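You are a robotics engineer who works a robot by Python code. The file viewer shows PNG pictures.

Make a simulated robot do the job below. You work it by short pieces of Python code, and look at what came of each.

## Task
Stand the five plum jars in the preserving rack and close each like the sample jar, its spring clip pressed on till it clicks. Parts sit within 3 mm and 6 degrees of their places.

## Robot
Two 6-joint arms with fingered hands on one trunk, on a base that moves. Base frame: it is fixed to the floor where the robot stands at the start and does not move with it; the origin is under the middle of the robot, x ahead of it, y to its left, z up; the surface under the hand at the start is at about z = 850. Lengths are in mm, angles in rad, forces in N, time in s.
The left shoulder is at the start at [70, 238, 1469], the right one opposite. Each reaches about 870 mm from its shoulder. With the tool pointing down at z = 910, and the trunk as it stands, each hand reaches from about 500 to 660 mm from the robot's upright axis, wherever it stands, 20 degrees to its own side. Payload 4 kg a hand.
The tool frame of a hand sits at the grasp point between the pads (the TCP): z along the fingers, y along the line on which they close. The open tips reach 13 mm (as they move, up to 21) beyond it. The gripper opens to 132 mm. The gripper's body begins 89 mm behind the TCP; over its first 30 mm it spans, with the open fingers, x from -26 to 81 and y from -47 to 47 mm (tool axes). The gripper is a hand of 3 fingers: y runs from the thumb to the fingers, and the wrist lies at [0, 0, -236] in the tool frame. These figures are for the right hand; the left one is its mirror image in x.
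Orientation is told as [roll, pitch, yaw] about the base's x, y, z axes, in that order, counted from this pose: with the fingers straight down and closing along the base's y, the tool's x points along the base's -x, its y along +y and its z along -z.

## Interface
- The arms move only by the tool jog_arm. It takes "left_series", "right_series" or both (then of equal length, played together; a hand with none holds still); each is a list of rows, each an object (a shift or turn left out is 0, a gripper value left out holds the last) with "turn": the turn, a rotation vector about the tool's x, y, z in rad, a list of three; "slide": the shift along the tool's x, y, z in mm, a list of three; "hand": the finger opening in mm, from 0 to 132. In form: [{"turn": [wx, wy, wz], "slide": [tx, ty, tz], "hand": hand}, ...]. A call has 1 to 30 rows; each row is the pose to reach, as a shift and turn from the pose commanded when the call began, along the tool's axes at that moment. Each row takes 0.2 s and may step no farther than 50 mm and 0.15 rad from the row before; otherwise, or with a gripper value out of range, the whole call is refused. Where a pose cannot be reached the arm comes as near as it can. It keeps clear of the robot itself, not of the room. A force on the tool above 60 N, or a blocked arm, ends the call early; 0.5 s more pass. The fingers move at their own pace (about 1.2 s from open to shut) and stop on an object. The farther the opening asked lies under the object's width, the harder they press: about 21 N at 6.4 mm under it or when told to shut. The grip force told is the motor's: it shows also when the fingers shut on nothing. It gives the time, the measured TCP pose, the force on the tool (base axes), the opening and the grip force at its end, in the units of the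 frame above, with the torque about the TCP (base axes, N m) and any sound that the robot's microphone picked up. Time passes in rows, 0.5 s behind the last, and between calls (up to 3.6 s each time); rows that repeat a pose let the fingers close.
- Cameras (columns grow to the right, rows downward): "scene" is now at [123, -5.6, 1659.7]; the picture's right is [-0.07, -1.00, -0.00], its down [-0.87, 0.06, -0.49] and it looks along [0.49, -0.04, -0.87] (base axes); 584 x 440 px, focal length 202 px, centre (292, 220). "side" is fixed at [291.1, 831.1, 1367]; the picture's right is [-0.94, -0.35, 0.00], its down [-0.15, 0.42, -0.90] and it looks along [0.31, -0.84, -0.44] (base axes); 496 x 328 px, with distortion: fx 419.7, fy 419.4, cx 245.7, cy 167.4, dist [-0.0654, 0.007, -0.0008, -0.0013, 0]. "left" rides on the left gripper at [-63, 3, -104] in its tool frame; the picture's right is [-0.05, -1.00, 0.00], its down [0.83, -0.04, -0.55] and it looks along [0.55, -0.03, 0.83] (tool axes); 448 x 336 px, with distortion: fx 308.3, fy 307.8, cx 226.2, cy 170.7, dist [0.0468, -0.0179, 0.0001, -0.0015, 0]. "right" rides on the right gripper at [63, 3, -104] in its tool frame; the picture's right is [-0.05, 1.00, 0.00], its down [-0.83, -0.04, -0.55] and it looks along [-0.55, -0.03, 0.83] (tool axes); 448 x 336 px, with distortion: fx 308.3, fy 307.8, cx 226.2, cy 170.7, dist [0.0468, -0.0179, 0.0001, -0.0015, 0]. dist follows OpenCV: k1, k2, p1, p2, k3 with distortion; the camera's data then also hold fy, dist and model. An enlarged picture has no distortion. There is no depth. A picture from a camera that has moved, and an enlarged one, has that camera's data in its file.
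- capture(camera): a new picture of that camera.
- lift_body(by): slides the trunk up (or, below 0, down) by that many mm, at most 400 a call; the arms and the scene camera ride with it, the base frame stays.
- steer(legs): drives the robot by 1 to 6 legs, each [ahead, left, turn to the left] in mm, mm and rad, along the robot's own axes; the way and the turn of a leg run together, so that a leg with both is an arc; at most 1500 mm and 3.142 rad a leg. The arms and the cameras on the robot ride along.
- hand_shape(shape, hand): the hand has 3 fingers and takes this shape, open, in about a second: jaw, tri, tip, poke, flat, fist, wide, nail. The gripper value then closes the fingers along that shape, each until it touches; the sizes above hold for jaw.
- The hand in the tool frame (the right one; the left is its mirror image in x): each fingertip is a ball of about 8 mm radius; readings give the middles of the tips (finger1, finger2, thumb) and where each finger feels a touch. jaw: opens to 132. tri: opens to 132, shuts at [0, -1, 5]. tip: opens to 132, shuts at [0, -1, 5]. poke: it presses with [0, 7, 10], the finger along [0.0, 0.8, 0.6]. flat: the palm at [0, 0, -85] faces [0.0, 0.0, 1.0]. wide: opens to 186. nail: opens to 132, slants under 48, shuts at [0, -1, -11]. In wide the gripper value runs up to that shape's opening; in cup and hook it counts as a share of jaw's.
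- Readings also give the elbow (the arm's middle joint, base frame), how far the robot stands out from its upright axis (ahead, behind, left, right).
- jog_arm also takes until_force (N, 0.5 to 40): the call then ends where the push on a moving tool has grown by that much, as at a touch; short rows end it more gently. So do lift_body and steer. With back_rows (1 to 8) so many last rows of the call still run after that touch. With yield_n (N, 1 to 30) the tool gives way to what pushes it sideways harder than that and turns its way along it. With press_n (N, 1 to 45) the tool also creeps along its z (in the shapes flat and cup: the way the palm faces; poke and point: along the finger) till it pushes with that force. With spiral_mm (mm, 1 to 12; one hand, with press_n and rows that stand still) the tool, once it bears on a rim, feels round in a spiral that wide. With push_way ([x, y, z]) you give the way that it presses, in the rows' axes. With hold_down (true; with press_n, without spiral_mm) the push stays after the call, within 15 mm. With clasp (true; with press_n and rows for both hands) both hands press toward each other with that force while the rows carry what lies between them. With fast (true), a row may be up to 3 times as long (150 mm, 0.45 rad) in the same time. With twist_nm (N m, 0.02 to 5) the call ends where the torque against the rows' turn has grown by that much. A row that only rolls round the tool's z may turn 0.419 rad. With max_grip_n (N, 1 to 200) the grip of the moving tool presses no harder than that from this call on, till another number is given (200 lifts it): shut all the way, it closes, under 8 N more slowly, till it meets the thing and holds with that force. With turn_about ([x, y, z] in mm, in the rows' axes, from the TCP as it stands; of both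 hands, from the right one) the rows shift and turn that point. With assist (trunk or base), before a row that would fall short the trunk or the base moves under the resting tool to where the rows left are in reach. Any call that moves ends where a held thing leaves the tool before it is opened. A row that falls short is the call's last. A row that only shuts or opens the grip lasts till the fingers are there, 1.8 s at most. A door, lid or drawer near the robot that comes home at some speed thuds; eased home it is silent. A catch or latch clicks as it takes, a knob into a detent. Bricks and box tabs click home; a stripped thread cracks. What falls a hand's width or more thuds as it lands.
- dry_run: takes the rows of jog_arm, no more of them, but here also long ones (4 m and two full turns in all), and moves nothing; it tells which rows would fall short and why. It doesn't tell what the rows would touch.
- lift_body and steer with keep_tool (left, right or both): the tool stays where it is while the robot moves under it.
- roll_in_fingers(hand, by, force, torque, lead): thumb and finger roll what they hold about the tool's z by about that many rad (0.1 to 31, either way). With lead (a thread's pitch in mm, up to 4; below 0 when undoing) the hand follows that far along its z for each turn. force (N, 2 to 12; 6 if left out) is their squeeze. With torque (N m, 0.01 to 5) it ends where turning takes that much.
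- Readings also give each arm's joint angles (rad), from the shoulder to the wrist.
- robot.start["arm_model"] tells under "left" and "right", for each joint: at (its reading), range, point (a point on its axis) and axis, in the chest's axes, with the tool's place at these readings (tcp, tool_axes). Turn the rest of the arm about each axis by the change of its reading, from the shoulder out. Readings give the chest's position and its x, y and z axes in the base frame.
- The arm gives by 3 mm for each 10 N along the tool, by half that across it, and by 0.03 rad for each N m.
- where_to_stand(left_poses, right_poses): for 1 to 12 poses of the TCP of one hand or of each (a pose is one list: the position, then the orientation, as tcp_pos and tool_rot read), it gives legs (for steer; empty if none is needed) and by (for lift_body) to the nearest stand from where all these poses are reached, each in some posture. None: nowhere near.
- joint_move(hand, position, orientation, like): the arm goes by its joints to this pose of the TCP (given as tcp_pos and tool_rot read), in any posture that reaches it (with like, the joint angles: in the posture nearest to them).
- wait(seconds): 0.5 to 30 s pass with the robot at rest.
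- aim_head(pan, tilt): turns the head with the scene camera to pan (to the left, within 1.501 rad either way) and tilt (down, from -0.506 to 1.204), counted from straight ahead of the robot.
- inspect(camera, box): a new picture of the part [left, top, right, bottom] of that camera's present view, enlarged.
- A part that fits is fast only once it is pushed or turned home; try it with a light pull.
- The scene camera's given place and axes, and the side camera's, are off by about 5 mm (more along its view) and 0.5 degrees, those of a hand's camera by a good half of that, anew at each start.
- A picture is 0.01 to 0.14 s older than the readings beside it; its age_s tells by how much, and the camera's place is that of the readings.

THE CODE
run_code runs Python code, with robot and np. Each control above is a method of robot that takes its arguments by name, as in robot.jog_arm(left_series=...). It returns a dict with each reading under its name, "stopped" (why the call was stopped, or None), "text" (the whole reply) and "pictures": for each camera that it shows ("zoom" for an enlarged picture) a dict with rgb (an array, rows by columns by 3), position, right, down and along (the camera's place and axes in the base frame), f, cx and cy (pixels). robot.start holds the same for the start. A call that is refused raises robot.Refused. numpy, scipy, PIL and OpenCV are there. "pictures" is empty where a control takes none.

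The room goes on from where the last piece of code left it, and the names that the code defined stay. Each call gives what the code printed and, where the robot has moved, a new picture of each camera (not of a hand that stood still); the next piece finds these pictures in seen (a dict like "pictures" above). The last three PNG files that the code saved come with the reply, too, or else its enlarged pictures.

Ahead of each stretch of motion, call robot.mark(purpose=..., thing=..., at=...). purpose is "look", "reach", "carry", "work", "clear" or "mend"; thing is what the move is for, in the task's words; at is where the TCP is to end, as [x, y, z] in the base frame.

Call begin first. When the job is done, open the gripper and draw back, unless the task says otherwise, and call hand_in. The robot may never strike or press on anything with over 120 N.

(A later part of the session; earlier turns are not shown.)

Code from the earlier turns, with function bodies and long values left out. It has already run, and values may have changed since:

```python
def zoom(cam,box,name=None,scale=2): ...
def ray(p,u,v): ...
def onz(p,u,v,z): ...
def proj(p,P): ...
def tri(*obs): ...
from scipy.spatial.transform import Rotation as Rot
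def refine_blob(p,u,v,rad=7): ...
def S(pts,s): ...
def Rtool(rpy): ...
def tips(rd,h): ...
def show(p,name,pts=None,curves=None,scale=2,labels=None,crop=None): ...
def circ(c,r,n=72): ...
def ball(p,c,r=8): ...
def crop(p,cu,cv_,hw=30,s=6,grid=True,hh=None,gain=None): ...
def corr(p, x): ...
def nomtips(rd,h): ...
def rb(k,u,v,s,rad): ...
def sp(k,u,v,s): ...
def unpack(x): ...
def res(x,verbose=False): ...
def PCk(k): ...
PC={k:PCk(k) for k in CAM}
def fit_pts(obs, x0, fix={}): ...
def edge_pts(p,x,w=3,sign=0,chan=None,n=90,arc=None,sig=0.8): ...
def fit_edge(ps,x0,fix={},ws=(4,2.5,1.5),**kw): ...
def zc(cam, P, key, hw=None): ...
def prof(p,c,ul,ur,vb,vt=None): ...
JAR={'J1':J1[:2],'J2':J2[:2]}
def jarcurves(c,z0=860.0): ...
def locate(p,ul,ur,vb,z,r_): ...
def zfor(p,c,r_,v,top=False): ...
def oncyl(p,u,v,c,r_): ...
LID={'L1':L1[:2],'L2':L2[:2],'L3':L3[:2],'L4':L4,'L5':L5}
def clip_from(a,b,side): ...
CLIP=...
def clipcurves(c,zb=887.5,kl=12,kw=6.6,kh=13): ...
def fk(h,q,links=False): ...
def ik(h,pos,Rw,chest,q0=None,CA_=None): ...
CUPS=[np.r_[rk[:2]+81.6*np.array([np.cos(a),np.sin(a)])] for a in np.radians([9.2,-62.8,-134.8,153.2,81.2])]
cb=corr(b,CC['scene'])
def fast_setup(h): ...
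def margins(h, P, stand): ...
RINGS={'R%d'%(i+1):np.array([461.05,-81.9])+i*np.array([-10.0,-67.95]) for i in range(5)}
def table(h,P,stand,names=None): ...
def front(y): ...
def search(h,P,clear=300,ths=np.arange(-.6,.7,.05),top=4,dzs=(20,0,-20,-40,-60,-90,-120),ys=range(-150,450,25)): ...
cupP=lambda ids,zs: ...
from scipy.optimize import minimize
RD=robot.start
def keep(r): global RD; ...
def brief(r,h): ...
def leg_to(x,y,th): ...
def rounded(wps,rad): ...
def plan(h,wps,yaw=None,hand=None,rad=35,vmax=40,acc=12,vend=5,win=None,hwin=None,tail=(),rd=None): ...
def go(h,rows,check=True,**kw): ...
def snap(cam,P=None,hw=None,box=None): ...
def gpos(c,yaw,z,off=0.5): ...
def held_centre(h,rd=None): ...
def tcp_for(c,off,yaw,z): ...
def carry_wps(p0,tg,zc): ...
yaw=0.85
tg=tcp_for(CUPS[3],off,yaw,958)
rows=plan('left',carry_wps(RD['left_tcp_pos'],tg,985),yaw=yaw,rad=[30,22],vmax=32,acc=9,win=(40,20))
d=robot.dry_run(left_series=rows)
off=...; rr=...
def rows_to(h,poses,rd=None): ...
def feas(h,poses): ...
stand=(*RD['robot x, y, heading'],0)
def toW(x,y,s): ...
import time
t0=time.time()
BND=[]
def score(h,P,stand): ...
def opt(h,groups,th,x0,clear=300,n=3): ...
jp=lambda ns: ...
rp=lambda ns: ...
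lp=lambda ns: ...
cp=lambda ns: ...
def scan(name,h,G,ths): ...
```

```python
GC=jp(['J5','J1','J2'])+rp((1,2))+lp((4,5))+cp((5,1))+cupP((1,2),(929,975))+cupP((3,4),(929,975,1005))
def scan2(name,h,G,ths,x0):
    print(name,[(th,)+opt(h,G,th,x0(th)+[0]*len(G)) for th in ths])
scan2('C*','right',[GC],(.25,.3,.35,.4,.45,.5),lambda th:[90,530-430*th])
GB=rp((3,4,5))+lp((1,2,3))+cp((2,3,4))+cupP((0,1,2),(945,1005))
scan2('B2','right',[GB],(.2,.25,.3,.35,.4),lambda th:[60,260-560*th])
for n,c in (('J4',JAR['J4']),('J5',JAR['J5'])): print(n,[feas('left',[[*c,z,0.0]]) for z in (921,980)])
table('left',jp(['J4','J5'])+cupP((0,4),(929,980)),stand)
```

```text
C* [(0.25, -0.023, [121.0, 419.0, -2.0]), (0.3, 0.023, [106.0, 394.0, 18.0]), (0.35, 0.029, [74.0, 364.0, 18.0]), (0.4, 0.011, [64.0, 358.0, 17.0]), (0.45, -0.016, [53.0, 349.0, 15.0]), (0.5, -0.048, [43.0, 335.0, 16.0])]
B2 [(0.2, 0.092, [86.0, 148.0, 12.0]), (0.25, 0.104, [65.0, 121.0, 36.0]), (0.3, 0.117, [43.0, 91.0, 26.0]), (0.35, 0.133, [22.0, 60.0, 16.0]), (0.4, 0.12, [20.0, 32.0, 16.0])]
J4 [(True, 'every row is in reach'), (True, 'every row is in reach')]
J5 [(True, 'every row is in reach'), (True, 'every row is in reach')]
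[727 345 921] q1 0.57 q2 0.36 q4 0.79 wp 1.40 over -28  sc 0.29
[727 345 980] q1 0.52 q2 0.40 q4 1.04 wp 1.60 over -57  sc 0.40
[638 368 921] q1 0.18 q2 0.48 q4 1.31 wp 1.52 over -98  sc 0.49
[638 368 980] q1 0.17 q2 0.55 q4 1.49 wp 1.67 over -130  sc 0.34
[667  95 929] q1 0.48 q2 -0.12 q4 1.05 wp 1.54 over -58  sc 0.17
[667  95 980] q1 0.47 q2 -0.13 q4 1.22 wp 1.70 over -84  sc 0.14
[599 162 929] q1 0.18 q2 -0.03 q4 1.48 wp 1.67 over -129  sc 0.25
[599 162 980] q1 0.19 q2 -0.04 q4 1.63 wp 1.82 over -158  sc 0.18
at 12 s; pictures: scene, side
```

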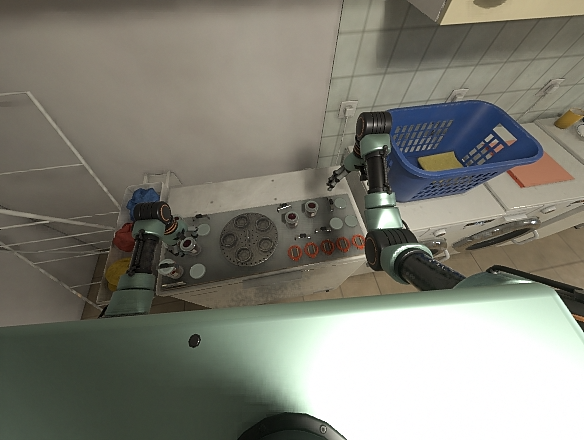

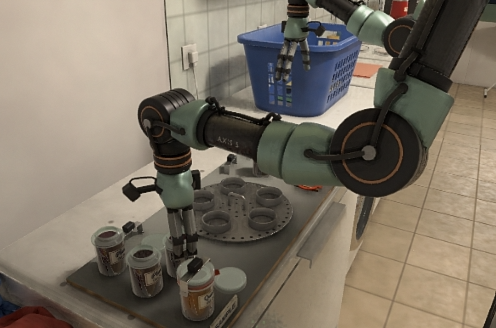

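```python
table('right',GC,(74,364,0.35,10))
GC2=jp(['J1','J2'])+rp((1,2))+lp((4,5))+cp((5,1))+cupP((1,2),(929,975))+cupP((3,4),(945,975,1005))
scan2('C* noJ5','right',[GC2],(.25,.3,.35,.4),lambda th:[90,530-430*th])
GC3=jp(['J1','J2'])+rp((1,2))+lp((5,))+cp((5,1))+cupP((1,2),(929,975))+cupP((3,4),(945,975,1005))
scan2('C* noJ5 noL4','right',[GC3],(.25,.3,.35,.4),lambda th:[90,530-430*th])
GB3=rp((3,4,5))+lp((1,2,3))+cp((2,3,4))+cupP((0,1,2),(945,1005))+jp(['J1','J2'])
scan2('B2+jars','right',[GB3],(.25,.3,.35),lambda th:[60,260-560*th])
GC4=rp((1,2))+lp((4,5))+cp((5,1))+cupP((3,4),(945,975,1005))
scan2('C* nojars','right',[GC4],(.25,.3,.35,.4),lambda th:[90,530-430*th])
```

```text
[638 368 921] q1 0.38 q2 -0.10 q4 1.15 wp 1.53 over -72  sc 0.16
[638 368 980] q1 0.37 q2 -0.11 q4 1.35 wp 1.72 over -104  sc 0.13
[ 590 -112  921] q1 -0.19 q2 0.96 q4 1.15 wp 1.16 over -73  sc 0.22
[ 590 -112  980] q1 -0.38 q2 1.19 q4 1.35 wp 1.12 over -105  sc 0.05
[ 614 -210  921] q1 0.29 q2 0.91 q4 0.43 wp 1.14 over -5  sc 0.08
[ 614 -210  980] q1 -0.02 q2 1.08 q4 0.83 wp 1.23 over -33  sc 0.12
[461 -82 875] q1 -0.68 q2 1.00 q4 1.49 wp 0.85 over -131  sc 0.18
[461 -82 905] q1 -0.83 q2 1.18 q4 1.60 wp 0.75 over -153  sc 0.05
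[ 451 -150  875] q1 -0.73 q2 1.07 q4 1.32 wp 0.74 over -99  sc 0.12
[ 451 -150  905] q1 -0.93 q2 1.27 q4 1.43 wp 0.61 over -119  sc 0.01
[511 304 875] q1 -0.08 q2 -0.09 q4 1.57 wp 1.50 over -147  sc 0.14
[511 304 920] q1 -0.09 q2 -0.10 q4 1.73 wp 1.64 over -180  sc 0.11
[687 260 875] q1 0.47 q2 0.13 q4 0.86 wp 1.33 over -35  sc 0.33
[687 260 920] q1 0.42 q2 0.14 q4 1.08 wp 1.50 over -62  sc 0.47
[743 265 900] q1 0.76 q2 0.14 q4 0.43 wp 1.21 over -4  sc 0.08
[743 265 950] q1 0.64 q2 0.15 q4 0.81 wp 1.46 over -30  sc 0.31
[ 677 -106  900] q1 0.48 q2 0.73 q4 0.43 wp 1.15 over -4  sc 0.08
[ 677 -106  950] q1 0.28 q2 0.83 q4 0.81 wp 1.32 over -30  sc 0.31
[624   9 929] q1 -0.02 q2 0.74 q4 1.33 wp 1.38 over -102  sc 0.43
[624   9 975] q1 -0.07 q2 0.85 q4 1.48 wp 1.44 over -128  sc 0.31
[529  24 929] q1 -0.41 q2 0.88 q4 1.70 wp 1.24 over -173  sc 0.28
[529  24 975] q1 -0.52 q2 1.11 q4 1.83 wp 1.19 over -204  sc 0.10
[514 118 929] q1 -0.31 q2 0.57 q4 1.83 wp 1.48 over -203  sc 0.52
[514 118 975] q1 -0.33 q2 0.69 q4 1.97 wp 1.55 over -236  sc 0.46
[ 514  118 1005] q1 -0.35 q2 0.80 q4 2.04 wp 1.57 over -256  sc 0.37
[599 162 929] q1 0.02 q2 0.39 q4 1.56 wp 1.59 over -144  sc 0.42
[599 162 975] q1 0.02 q2 0.44 q4 1.70 wp 1.71 over -173  sc 0.30
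[ 599  162 1005] q1 0.03 q2 0.48 q4 1.77 wp 1.78 over -190  sc 0.23
C* noJ5 [(0.25, 0.028, [131.0, 413.0, 16.0]), (0.3, 0.038, [93.0, 380.0, 16.0]), (0.35, 0.029, [74.0, 364.0, 16.0]), (0.4, 0.012, [64.0, 357.0, 16.0])]
C* noJ5 noL4 [(0.25, 0.097, [124.0, 292.0, 68.0]), (0.3, 0.08, [116.0, 274.0, 62.0]), (0.35, 0.029, [74.0, 364.0, 15.0]), (0.4, 0.012, [64.0, 357.0, 16.0])]
B2+jars [(0.25, 0.106, [65.0, 121.0, 16.0]), (0.3, 0.118, [43.0, 91.0, 16.0]), (0.35, 0.133, [22.0, 60.0, 15.0])]
C* nojars [(0.25, 0.046, [116.0, 410.0, 15.0]), (0.3, 0.041, [90.0, 379.0, 27.0]), (0.35, 0.029, [74.0, 364.0, 16.0]), (0.4, 0.011, [64.0, 356.0, 16.0])]
at 12 s; pictures: none, as the robot has not moved
```

```python
Ga=jp(['J1','J2'])+rp(range(1,6))+cupP(range(5),(945,972))+lp((1,))+cp((2,))+cupP((2,),(1000,))
Gb=[[*LID['L2'],875],[*LID['L3'],875],[*CLIP['C3'][:2],900],[*CLIP['C4'][:2],900]]+cupP((0,1),(950,1000))
for th in (0.1,.15,.2,.25,.3,.35): print(th,opt('right',[Ga,Gb],th,[70,330-600*th,0,-60]))
```

```text
0.1 (-0.07, [143.0, 294.0, 14.0, -75.0])
0.15 (-0.043, [141.0, 279.0, 156.0, -58.0])
0.2 (-0.036, [59.0, 216.0, 19.0, -80.0])
0.25 (0.046, [90.0, 227.0, 15.0, -47.0])
0.3 (0.057, [49.0, 183.0, 21.0, -47.0])
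0.35 (0.072, [14.0, 145.0, 32.0, -52.0])
at 12 s; pictures: none, as the robot has not moved
```

```python
for th in (.35,.4,.45): print(th,opt('right',[Ga,Gb],th,[10,145-600*(th-.35),0,-50],n=4))
table('right',Ga,(20,150,0.34,5)); print(); table('right',Gb,(20,150,0.34,-60))
```

```text
0.35 (0.073, [14.0, 145.0, 16.0, -52.0])
0.4 (0.087, [-14.0, 106.0, 15.0, -52.0])
0.45 (0.062, [-26.0, 100.0, 15.0, -68.0])
[ 590 -112  921] q1 0.14 q2 0.50 q4 1.34 wp 1.50 over -102  sc 0.50
[ 590 -112  980] q1 0.12 q2 0.58 q4 1.52 wp 1.65 over -135  sc 0.36
[ 614 -210  921] q1 0.20 q2 0.66 q4 1.09 wp 1.39 over -64  sc 0.47
[ 614 -210  980] q1 0.15 q2 0.76 q4 1.29 wp 1.52 over -95  sc 0.40
[461 -82 875] q1 -0.24 q2 0.41 q4 1.66 wp 1.42 over -166  sc 0.59
[461 -82 905] q1 -0.26 q2 0.46 q4 1.77 wp 1.49 over -189  sc 0.52
[ 451 -150  875] q1 -0.35 q2 0.62 q4 1.65 wp 1.28 over -162  sc 0.57
[ 451 -150  905] q1 -0.39 q2 0.70 q4 1.75 wp 1.32 over -185  sc 0.47
[ 441 -218  875] q1 -0.47 q2 0.81 q4 1.58 wp 1.12 over -149  sc 0.35
[ 441 -218  905] q1 -0.54 q2 0.93 q4 1.69 wp 1.11 over -171  sc 0.24
[ 431 -286  875] q1 -0.57 q2 0.96 q4 1.47 wp 0.95 over -127  sc 0.21
[ 431 -286  905] q1 -0.69 q2 1.11 q4 1.58 wp 0.89 over -148  sc 0.09
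[ 421 -354  875] q1 -0.63 q2 1.04 q4 1.31 wp 0.84 over -97  sc 0.14
[ 421 -354  905] q1 -0.79 q2 1.22 q4 1.42 wp 0.74 over -117  sc 0.03
[667  95 945] q1 0.61 q2 0.06 q4 0.88 wp 1.49 over -38  sc 0.35
[667  95 972] q1 0.59 q2 0.06 q4 0.99 wp 1.59 over -51  sc 0.42
[624   9 945] q1 0.35 q2 0.22 q4 1.26 wp 1.62 over -89  sc 0.39
[624   9 972] q1 0.35 q2 0.23 q4 1.34 wp 1.70 over -103  sc 0.31
[529  24 945] q1 0.06 q2 0.16 q4 1.65 wp 1.71 over -163  sc 0.29
[529  24 972] q1 0.07 q2 0.17 q4 1.73 wp 1.80 over -179  sc 0.21
[514 118 945] q1 0.12 q2 -0.12 q4 1.59 wp 1.71 over -150  sc 0.07
[514 118 972] q1 0.12 q2 -0.13 q4 1.67 wp 1.79 over -166  sc 0.05
[599 162 945] q1 0.44 q2 -0.12 q4 1.15 wp 1.59 over -71  sc 0.16
[599 162 972] q1 0.44 q2 -0.12 q4 1.23 wp 1.68 over -85  sc 0.14
[ 530 -301  875] q1 -0.11 q2 0.81 q4 1.09 wp 1.15 over -64  sc 0.35
[ 530 -301  920] q1 -0.22 q2 0.95 q4 1.27 wp 1.18 over -91  sc 0.22
[ 511 -135  900] q1 -0.16 q2 0.59 q4 1.56 wp 1.41 over -145  sc 0.60
[ 511 -135  950] q1 -0.19 q2 0.70 q4 1.72 wp 1.50 over -178  sc 0.47
[ 529   24 1000] q1 0.08 q2 0.19 q4 1.80 wp 1.88 over -195  sc 0.13

[ 520 -368  875] q1 -0.31 q2 1.09 q4 1.16 wp 1.10 over -74  sc 0.11
[ 620 -363  875] q1 0.44 q2 0.83 q4 0.53 wp 1.25 over -9  sc 0.14
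[ 513 -227  900] q1 -0.35 q2 1.03 q4 1.63 wp 1.25 over -159  sc 0.15
[ 628 -315  900] q1 0.29 q2 0.84 q4 0.88 wp 1.38 over -37  sc 0.33
[667  95 950] q1 0.59 q2 0.06 q4 1.13 wp 1.73 over -69  sc 0.28
[ 667   95 1000] q1 0.62 q2 0.07 q4 1.25 wp 1.87 over -87  sc 0.14
[624   9 950] q1 0.36 q2 0.25 q4 1.45 wp 1.82 over -123  sc 0.18
[ 624    9 1000] q1 0.40 q2 0.28 q4 1.56 wp 1.96 over -144  sc 0.05
at 12 s; pictures: none, as the robot has not moved
```

```python
rim=[(740,425),(690,403),(660,370),(640,310),(616,235),(630,203)]
cur=[np.array([onz(cb,u/2,v/2,z) for u,v in rim]) for z in (1080,1130,1180)]
print([c.round() for c in cur])
show(PC['D0'],'a.png',curves=cur,scale=2.5)
for s in ((95,0,-.25),(100,5,-.25),(90,5,-.25),(95,10,-.27)):
    print(s,score('left',jp(['J4','J5'])+cupP((0,3,4),(929,980)),(*s,0)).round(2),toW(568,-254-84,s))
```

```text
[array([[ 517., -618., 1080.],
       [ 551., -576., 1080.],
       [ 601., -562., 1080.],
       [ 696., -576., 1080.],
       [ 833., -598., 1080.],
       [ 896., -642., 1080.]]), array([[ 483., -566., 1130.],
       [ 514., -527., 1130.],
       [ 560., -514., 1130.],
       [ 647., -527., 1130.],
       [ 772., -547., 1130.],
       [ 829., -587., 1130.]]), array([[ 449., -513., 1180.],
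       [ 478., -478., 1180.],
       [ 519., -466., 1180.],
       [ 597., -478., 1180.],
       [ 711., -496., 1180.],
       [ 763., -532., 1180.]])]
(95, 0, -0.25) [0.3  0.43 0.55 0.43 0.33 0.25 0.17 0.14 0.33 0.17] [np.float64(561.7197173036175), np.float64(-468.01784739476693)]
(100, 5, -0.25) [0.33 0.42 0.55 0.43 0.3  0.24 0.12 0.08 0.32 0.17] [np.float64(566.7197173036175), np.float64(-463.01784739476693)]
(90, 5, -0.25) [0.28 0.43 0.55 0.42 0.33 0.26 0.15 0.12 0.33 0.17] [np.float64(556.7197173036175), np.float64(-463.01784739476693)]
(95, 10, -0.27) [0.33 0.42 0.56 0.43 0.33 0.24 0.15 0.12 0.33 0.17] [np.float64(552.2666435350009), np.float64(-467.2580190109271)]
at 12 s; pictures: a.png
```

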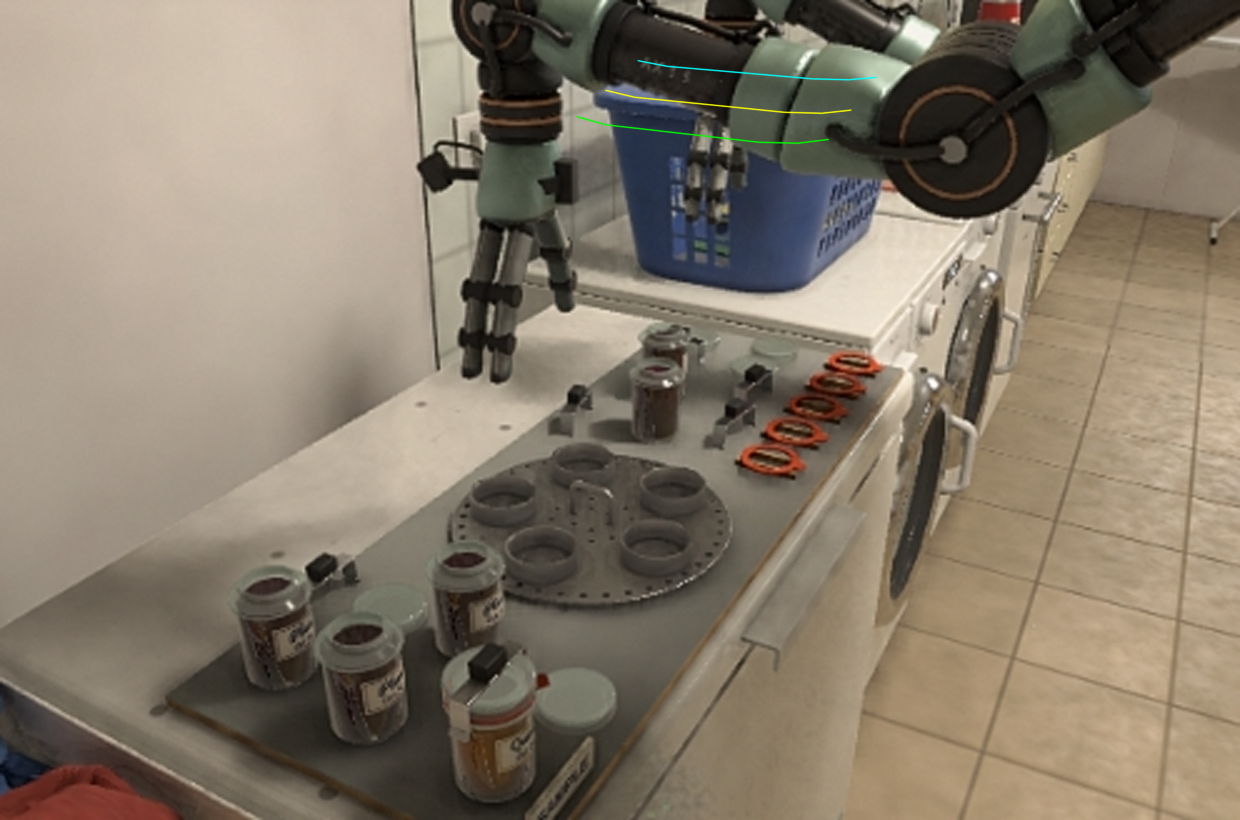

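```python
robot.mark(purpose='carry',thing='plum jar',at=tcp_for(CUPS[3],off,0.85,929))
p0=RD['left_tcp_pos']
r=go('left',plan('left',[[p0[0],p0[1],978]],vmax=25,acc=9))
r=keep(robot.steer(legs=[leg_to(95,0,-0.25)])); brief(r,'left'); print(r['robot x, y, heading'])
off,rr=held_centre('left'); yaw=0.85; tg=tcp_for(CUPS[3],off,yaw,958)
rows=plan('left',[[tg[0],tg[1],980],tg],yaw=yaw,rad=20,vmax=32,acc=9,win=(0,20))
d=robot.dry_run(left_series=rows); print(len(rows),d['text'])
def look_held(h,cup,zb):
    off,rr=held_centre(h); P=np.array(RD[h+'_tcp_pos'])+Rtool(RD[h+'_tool_rot'])@[*off,0]; print(off,P)
    cur=jarcurves(P[:2],P[2]-zb)+[circ([*CUPS[cup],886.7],30.2)]
    p=snap('side',[*CUPS[cup],925],60); show(p,'a.png',curves=cur,scale=2.4)
    p=snap(h); show(p,'b.png',curves=cur,scale=2.4)
    p=snap('scene',[*CUPS[cup],925]); show(p,'c.png',curves=cur,scale=2)
if d['text'].startswith('every row'):
    r=go('left',rows,check=False); print(tg); look_held('left',3,61)
```

```text
t 13.5 left [605.4, 305.6, 978.6] [-0.001, 0.003, 0.7] F [-0.6, 0.0, -1.7] w 44.9 g 20.8 stopped: None
   tips [[-12.3, 30.9, 5.7], [12.7, 30.4, 5.8], [0.8, -30.4, 2.5]] chest z 1467.7 {'left_touch': [[-9.7, 25.2, 4.6], [8.8, 25.3, 5.1], [-0.9, -24.9, 2.0]]}
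t 15.2 left [618.4, 242.4, 978.7] [0.005, -0.001, 0.7] F [1.2, -0.2, -1.9] w 44.9 g 21.2 stopped: None
   tips [[-12.3, 30.9, 5.7], [12.7, 30.4, 5.8], [0.8, -30.4, 2.5]] chest z 1467.6 {'left_touch': [[-10.1, 26.2, 5.0], [8.8, 24.9, 4.6], [-0.9, -24.9, 1.8]]}
[96.7, -1.8, -0.247]
10 every row is in reach
left fingertips at the last pose, as now bent (base frame): [[499.0, 149.0, 953.0], [484.0, 131.0, 953.0], [537.0, 100.0, 955.0]]
t 17.5 left [512.8, 119.5, 956.7] [-0.003, 0.0, 0.849] F [-0.8, -0.3, -1.5] w 44.9 g 21.4 stopped: None
   tips [[-12.3, 30.9, 5.7], [12.7, 30.4, 5.8], [0.8, -30.4, 2.5]] chest z 1468.3 {'left_touch': [[-10.1, 26.0, 5.3], [9.0, 24.7, 5.1], [-0.7, -24.8, 1.8]]}
[514.745273499657, 117.24801024128082, 958.0]
[-0.38506996  1.39650218] [512.00619104 120.71175368 956.6958105 ]
at 18 s; pictures: scene, right, left, side, a.png, b.png, c.png
```

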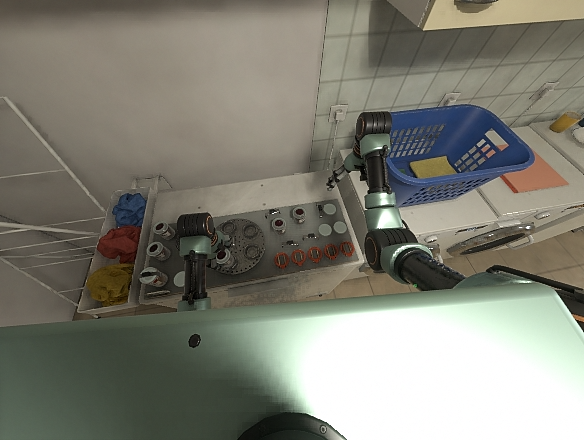

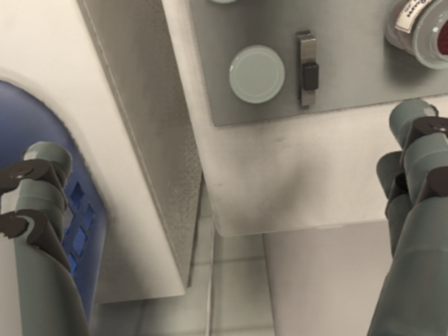

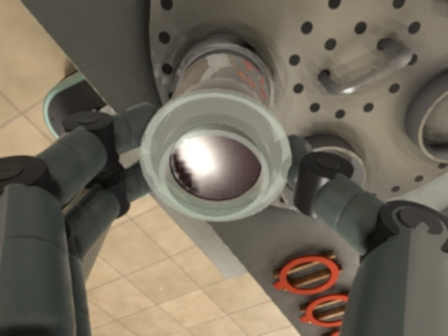

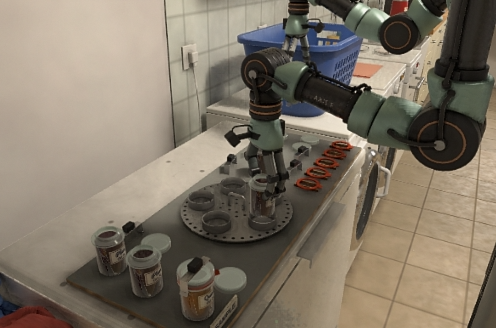

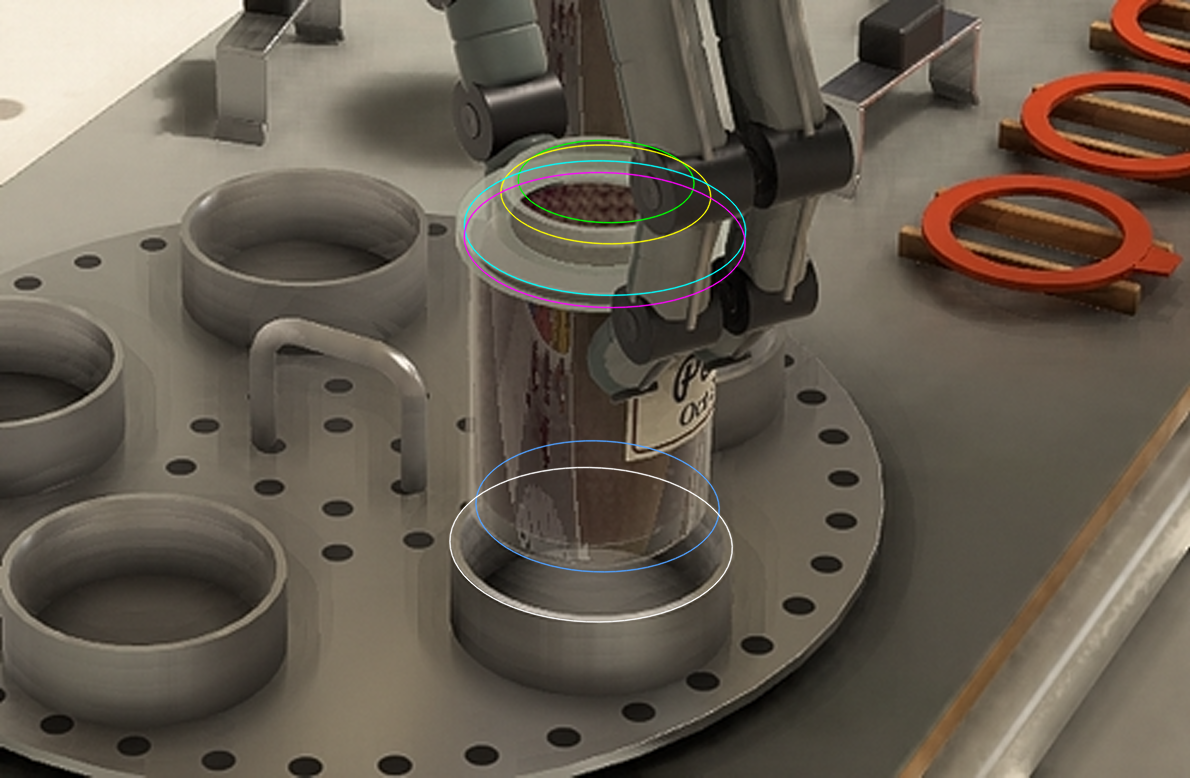

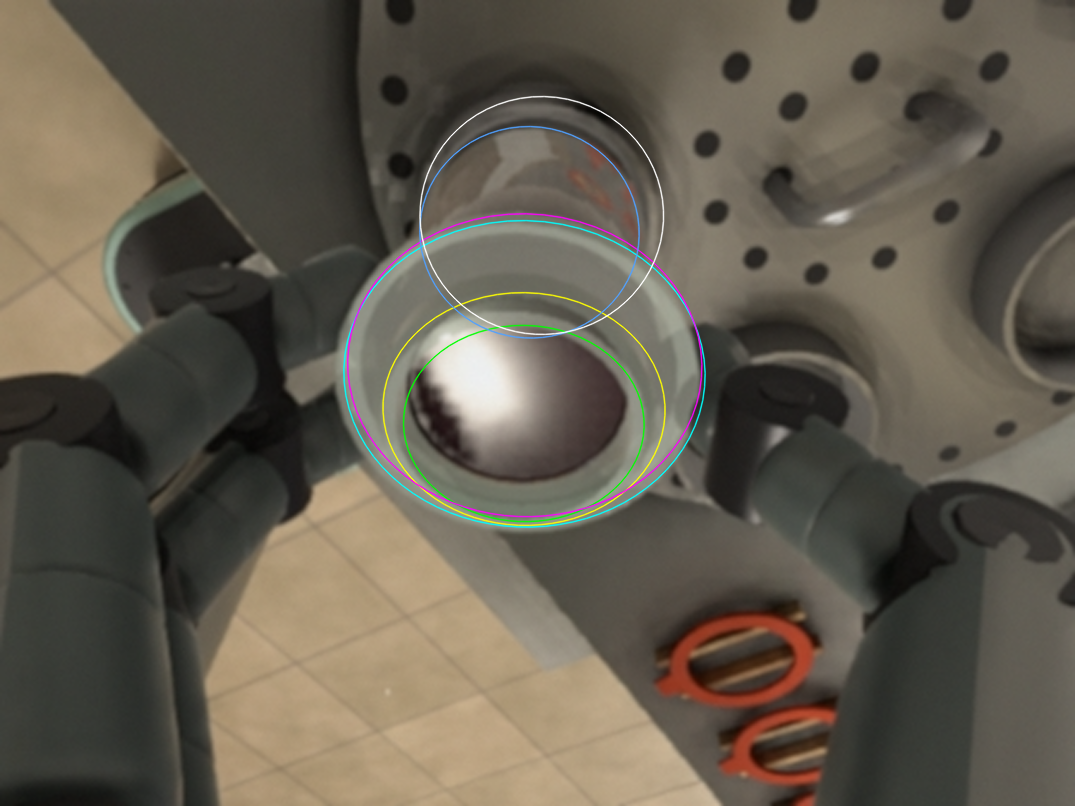

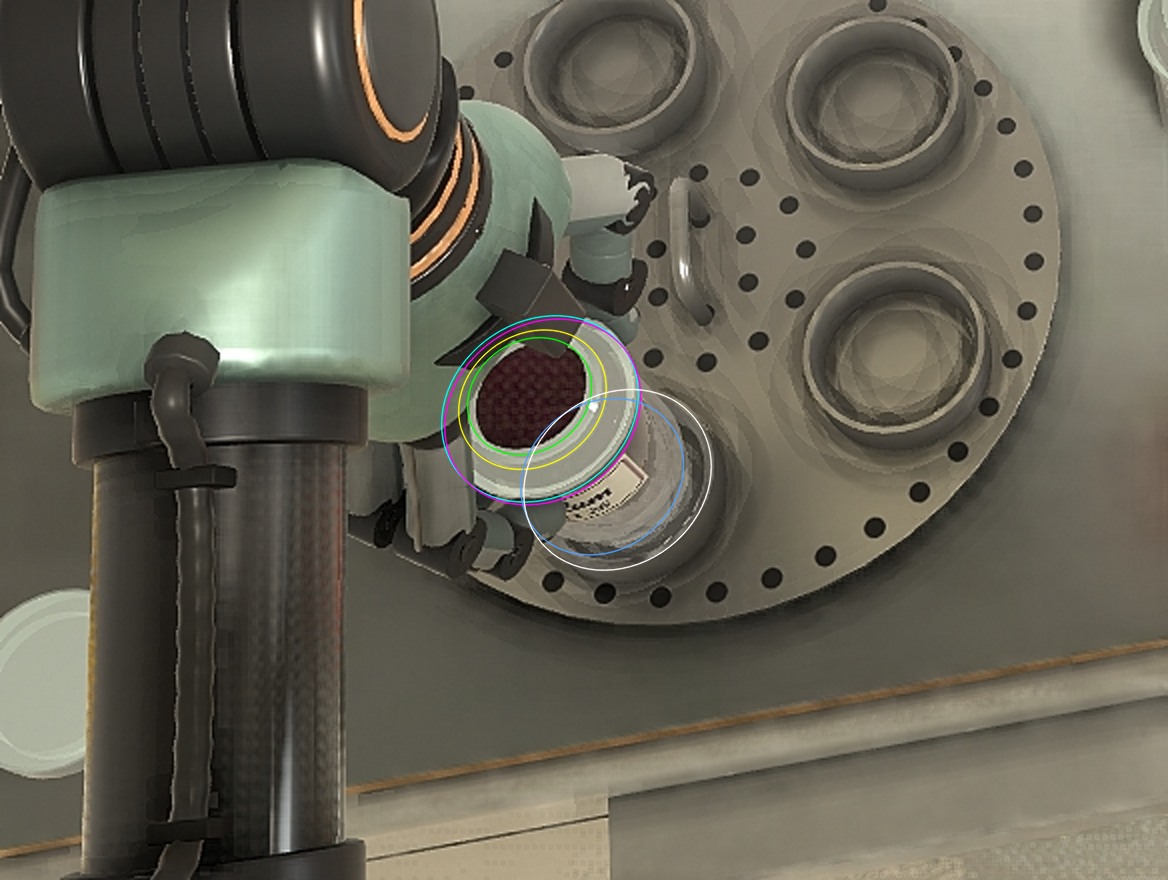

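```python
p0=np.array(RD['left_tcp_pos']); tg=p0+[0.9,-1.5,0]
rows=plan('left',[[tg[0],tg[1],951],[tg[0],tg[1],925]],rad=3,vmax=6,acc=5)
r=go('left',rows,until_force=4); print(r['text'])
look_held('left',3,61)
```

```text
t 19.6 left [514.1, 117.7, 928.3] [0.001, 0.005, 0.85] F [-0.8, 0.6, -1.6] w 44.9 g 21.4 stopped: stopped in row 6 (left hand): the force on the tool changed by as much as was asked; the commanded pose now lies on the row's line, as far along as the tool got
   tips [[-12.3, 30.9, 5.7], [12.7, 30.4, 5.8], [0.8, -30.4, 2.5]] chest z 1468.2 {'left_touch': [[-10.1, 26.3, 5.2], [8.3, 24.5, 5.0], [-1.2, -25.0, 2.4]]}
t: 19.6
left_tcp_pos: [514.1, 117.7, 928.3]
left_tool_rot: [0.001, 0.005, 0.85]
left_ft_force: [-0.8, 0.6, -1.6]
left_wrist_torque: [0.06, 0.09, 0.0]
left_gripper_width: 44.9
left_grip_force: 21.4
left_shape: jaw
left_fingertips: [[-12.3, 30.9, 5.7], [12.7, 30.4, 5.8], [0.8, -30.4, 2.5]]
left_touch: [[-10.1, 26.3, 5.2], [8.3, 24.5, 5.0], [-1.2, -25.0, 2.4]]
left_joint angles: [-0.126, -0.072, 0.0, 1.85, -0.07, -1.724, 2.648]
left_elbow: [203.9, 192.4, 1147.4]
right_tcp_pos: [581.7, -386.1, 1084.6]
right_tool_rot: [-0.001, 0.001, -0.248]
right_ft_force: [0.1, -0.4, -0.3]
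right_wrist_torque: [0.01, -0.03, 0.01]
right_gripper_width: 132.0
right_grip_force: 0.0
right_shape: jaw
right_fingertips: [[12.1, 74.2, 4.7], [-12.7, 74.8, 4.8], [-0.6, -75.2, 4.0]]
right_joint angles: [0.565, 0.042, 0.0, 1.452, 0.038, -2.014, -1.578]
right_elbow: [289.9, -311.6, 1214.8]
left joints allow a turn about the tool's z of: [5.585, -0.349]
trunk travel left (down, up): [-914.0, 26.0]
robot x, y, heading: [95.0, -2.8, -0.247]
stands out: [606.0, 262.0, 303.0, 339.0]
chest position: [96.9, -1.6, 1468.2]
chest axes: [[0.9696, -0.2449, -0.0024], [0.2449, 0.9696, -0.0001], [0.0024, -0.0005, 1.0]]
head pan, tilt: [-0.073, 1.058]
stopped in row 6 (left hand): the force on the tool changed by as much as was asked; the commanded pose now lies on the row's line, as far along as the tool got
[-0.38506996  1.39650218] [513.30497691 118.91096458 928.29947114]
at 20 s; pictures: scene, left, side, a.png, b.png, c.png
```

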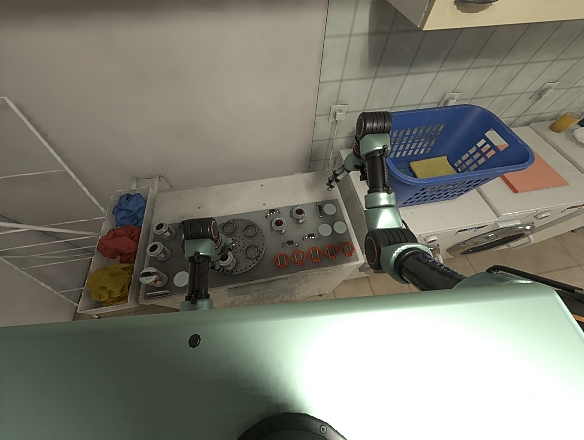

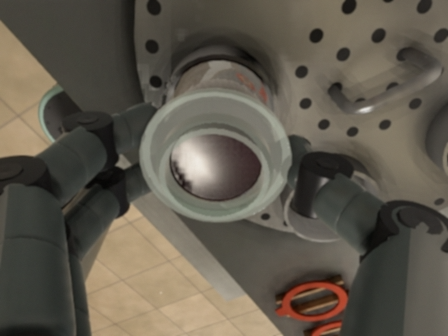

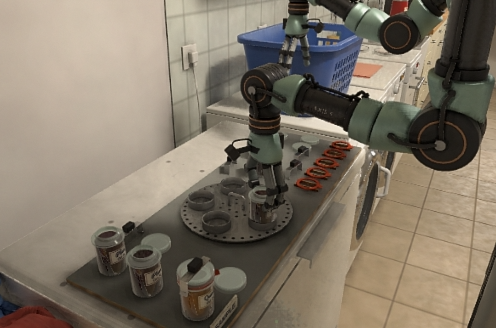

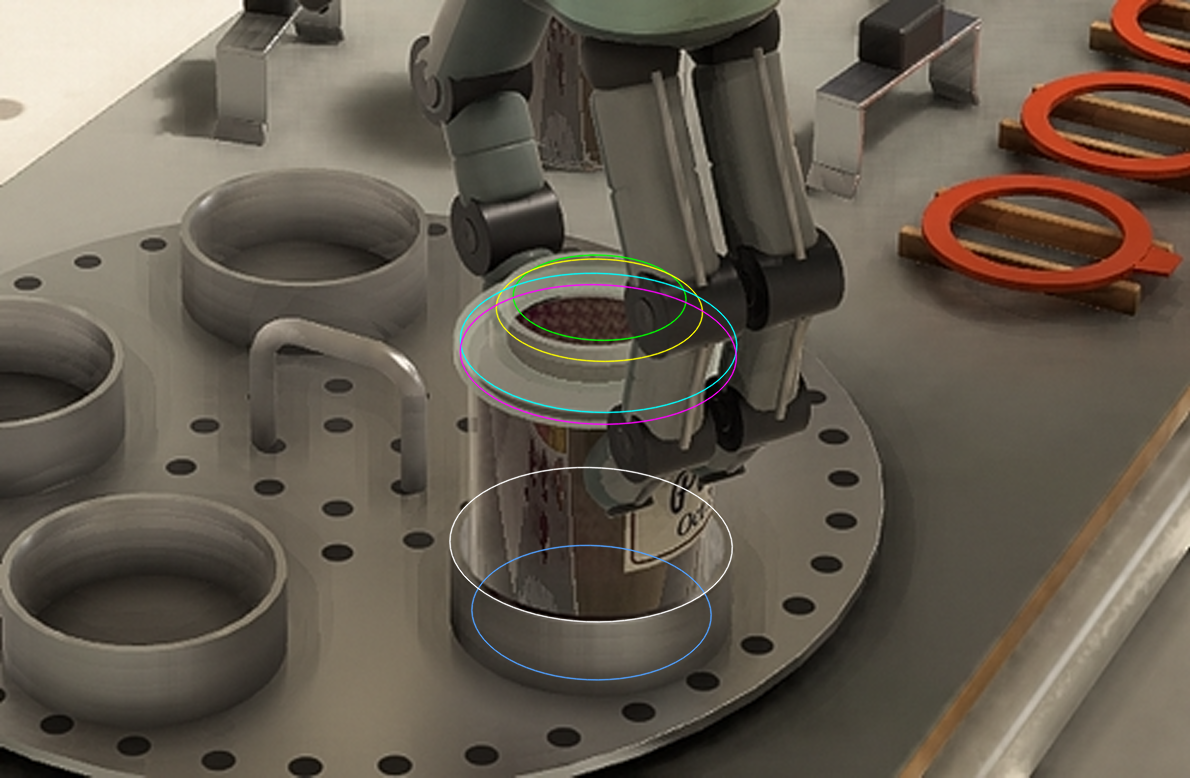

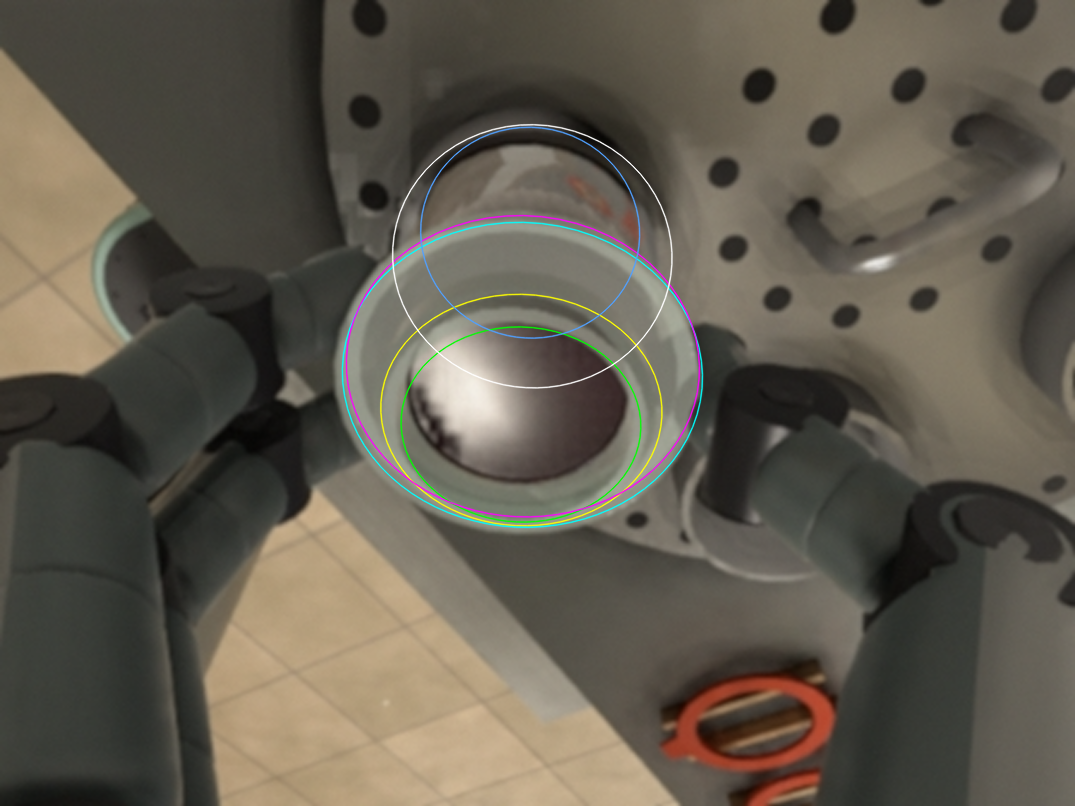

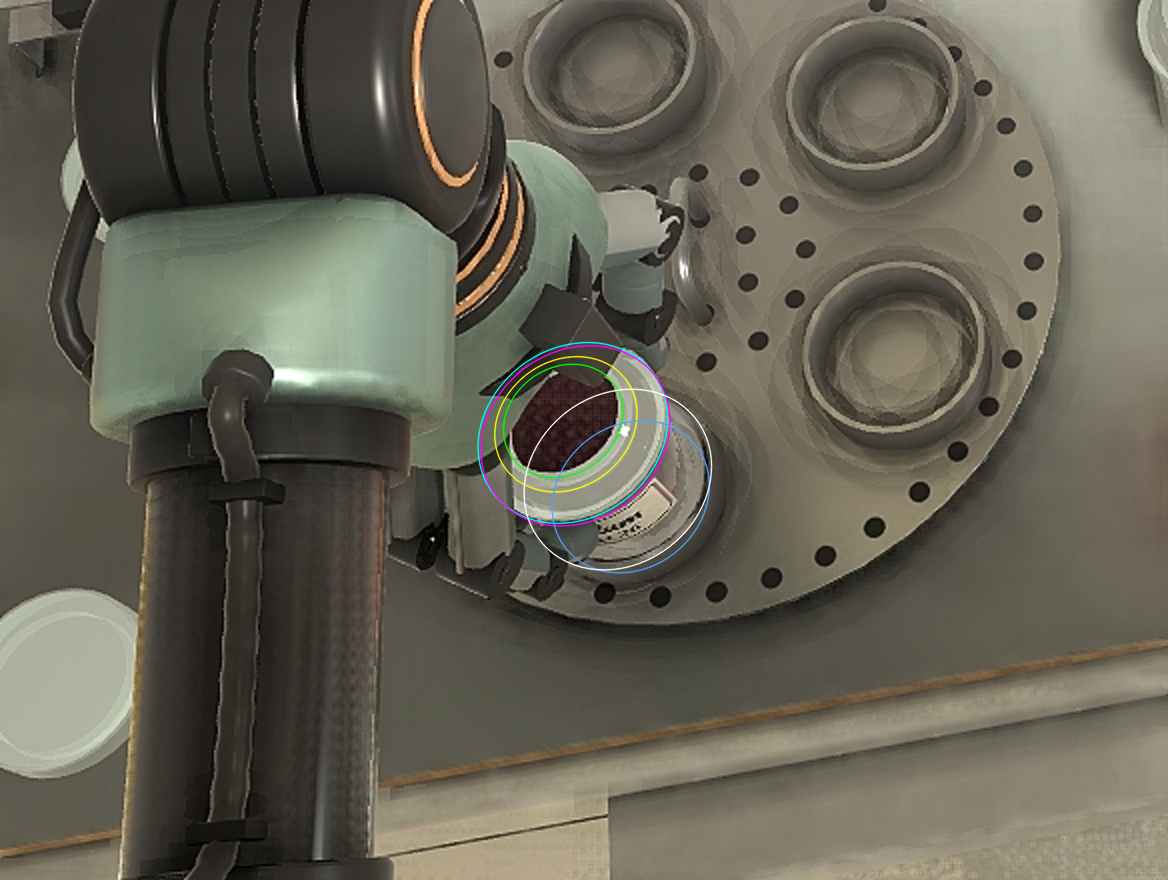

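```python
def release(h,w,z,thing,vmax=22):
    p0=RD[h+'_tcp_pos']; robot.mark(purpose='clear',thing=thing,at=[p0[0],p0[1],float(z)])
    rows=[{'hand':float(w)}]+plan(h,[[p0[0],p0[1],z]],vmax=vmax,acc=12,vend=14)
    return go(h,rows,check=False)
def safe(h,rows):
    d=robot.dry_run(**{h+'_series':rows})
    if not d['text'].startswith('every row'): raise RuntimeError(d['text'])
    return rows
def over(h,c,yaw,z,zc,w,thing,at,via=(),off=(0,1.0),**kw):
    p0=RD[h+'_tcp_pos']; tg=tcp_for(c,off,yaw,z)
    wps=([[p0[0],p0[1],zc]] if zc>p0[2]+12 else [])+[list(v) for v in via]+([[tg[0],tg[1],zc]] if zc>z+3 else [])+[tg]
    a=dict(rad=25,vmax=40,acc=12,win=(0,min(20,max(0,zc-z)))); a.update(kw)
    rows=safe(h,plan(h,wps,yaw=yaw,hand=w,**a))
    robot.mark(purpose='reach',thing=thing,at=tcp_for(c,off,yaw,at))
    r=go(h,rows,check=False); print('   aimed',np.round(tg,1),len(rows),'rows'); return r
def see_jar(h,c,dz=0):
    p=snap(h); x,e=fit_edge([p],[*c,928.5+dz,29],fix={2:928.5+dz,3:29.2},sign=-1,ws=(8,4,2)); print('jar by hand cam',x[:2].round(1),'was',np.round(c,1),'res',round(e,2))
    show(p,'b.png',curves=jarcurves(x[:2],860+dz),scale=2)
    p=snap('side',[*c,930],60); show(p,'a.png',curves=jarcurves(x[:2],860+dz),scale=2)
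    return x[:2]
release('left',72,975,'plum jar')
over('left',JAR['J4'],-0.25,962,985,76,'plum jar',921)
cj=see_jar('left',JAR['J4'])
p=snap('side',[*CUPS[3],915]); show(p,'c.png',curves=jarcurves(CUPS[3],868.3)+[circ([*CUPS[3],886.7],30.2)],scale=2)
```

```text
t 22.5 left [515.1, 118.6, 975.0] [-0.004, 0.002, 0.85] F [0.5, 0.1, 0.3] w 71.1 g 0.0 stopped: None
   tips [[-12.3, 44.0, 5.2], [11.8, 44.0, 5.2], [-0.1, -45.3, 4.2]] chest z 1468.3 {}
t 26.1 left [726.6, 343.3, 962.0] [-0.002, 0.0, -0.251] F [-0.3, 1.1, -0.1] w 74.8 g 0.1 stopped: None
   tips [[-12.5, 45.0, 5.3], [12.0, 45.3, 4.9], [-0.1, -46.8, 4.5]] chest z 1467.8 {}
   aimed [726.3 344.1 962. ] 13 rows
jar by hand cam [725.9 345. ] was [726.5 345.1] res 0.58
at 26 s; pictures: scene, left, side, b.png, a.png, c.png
```

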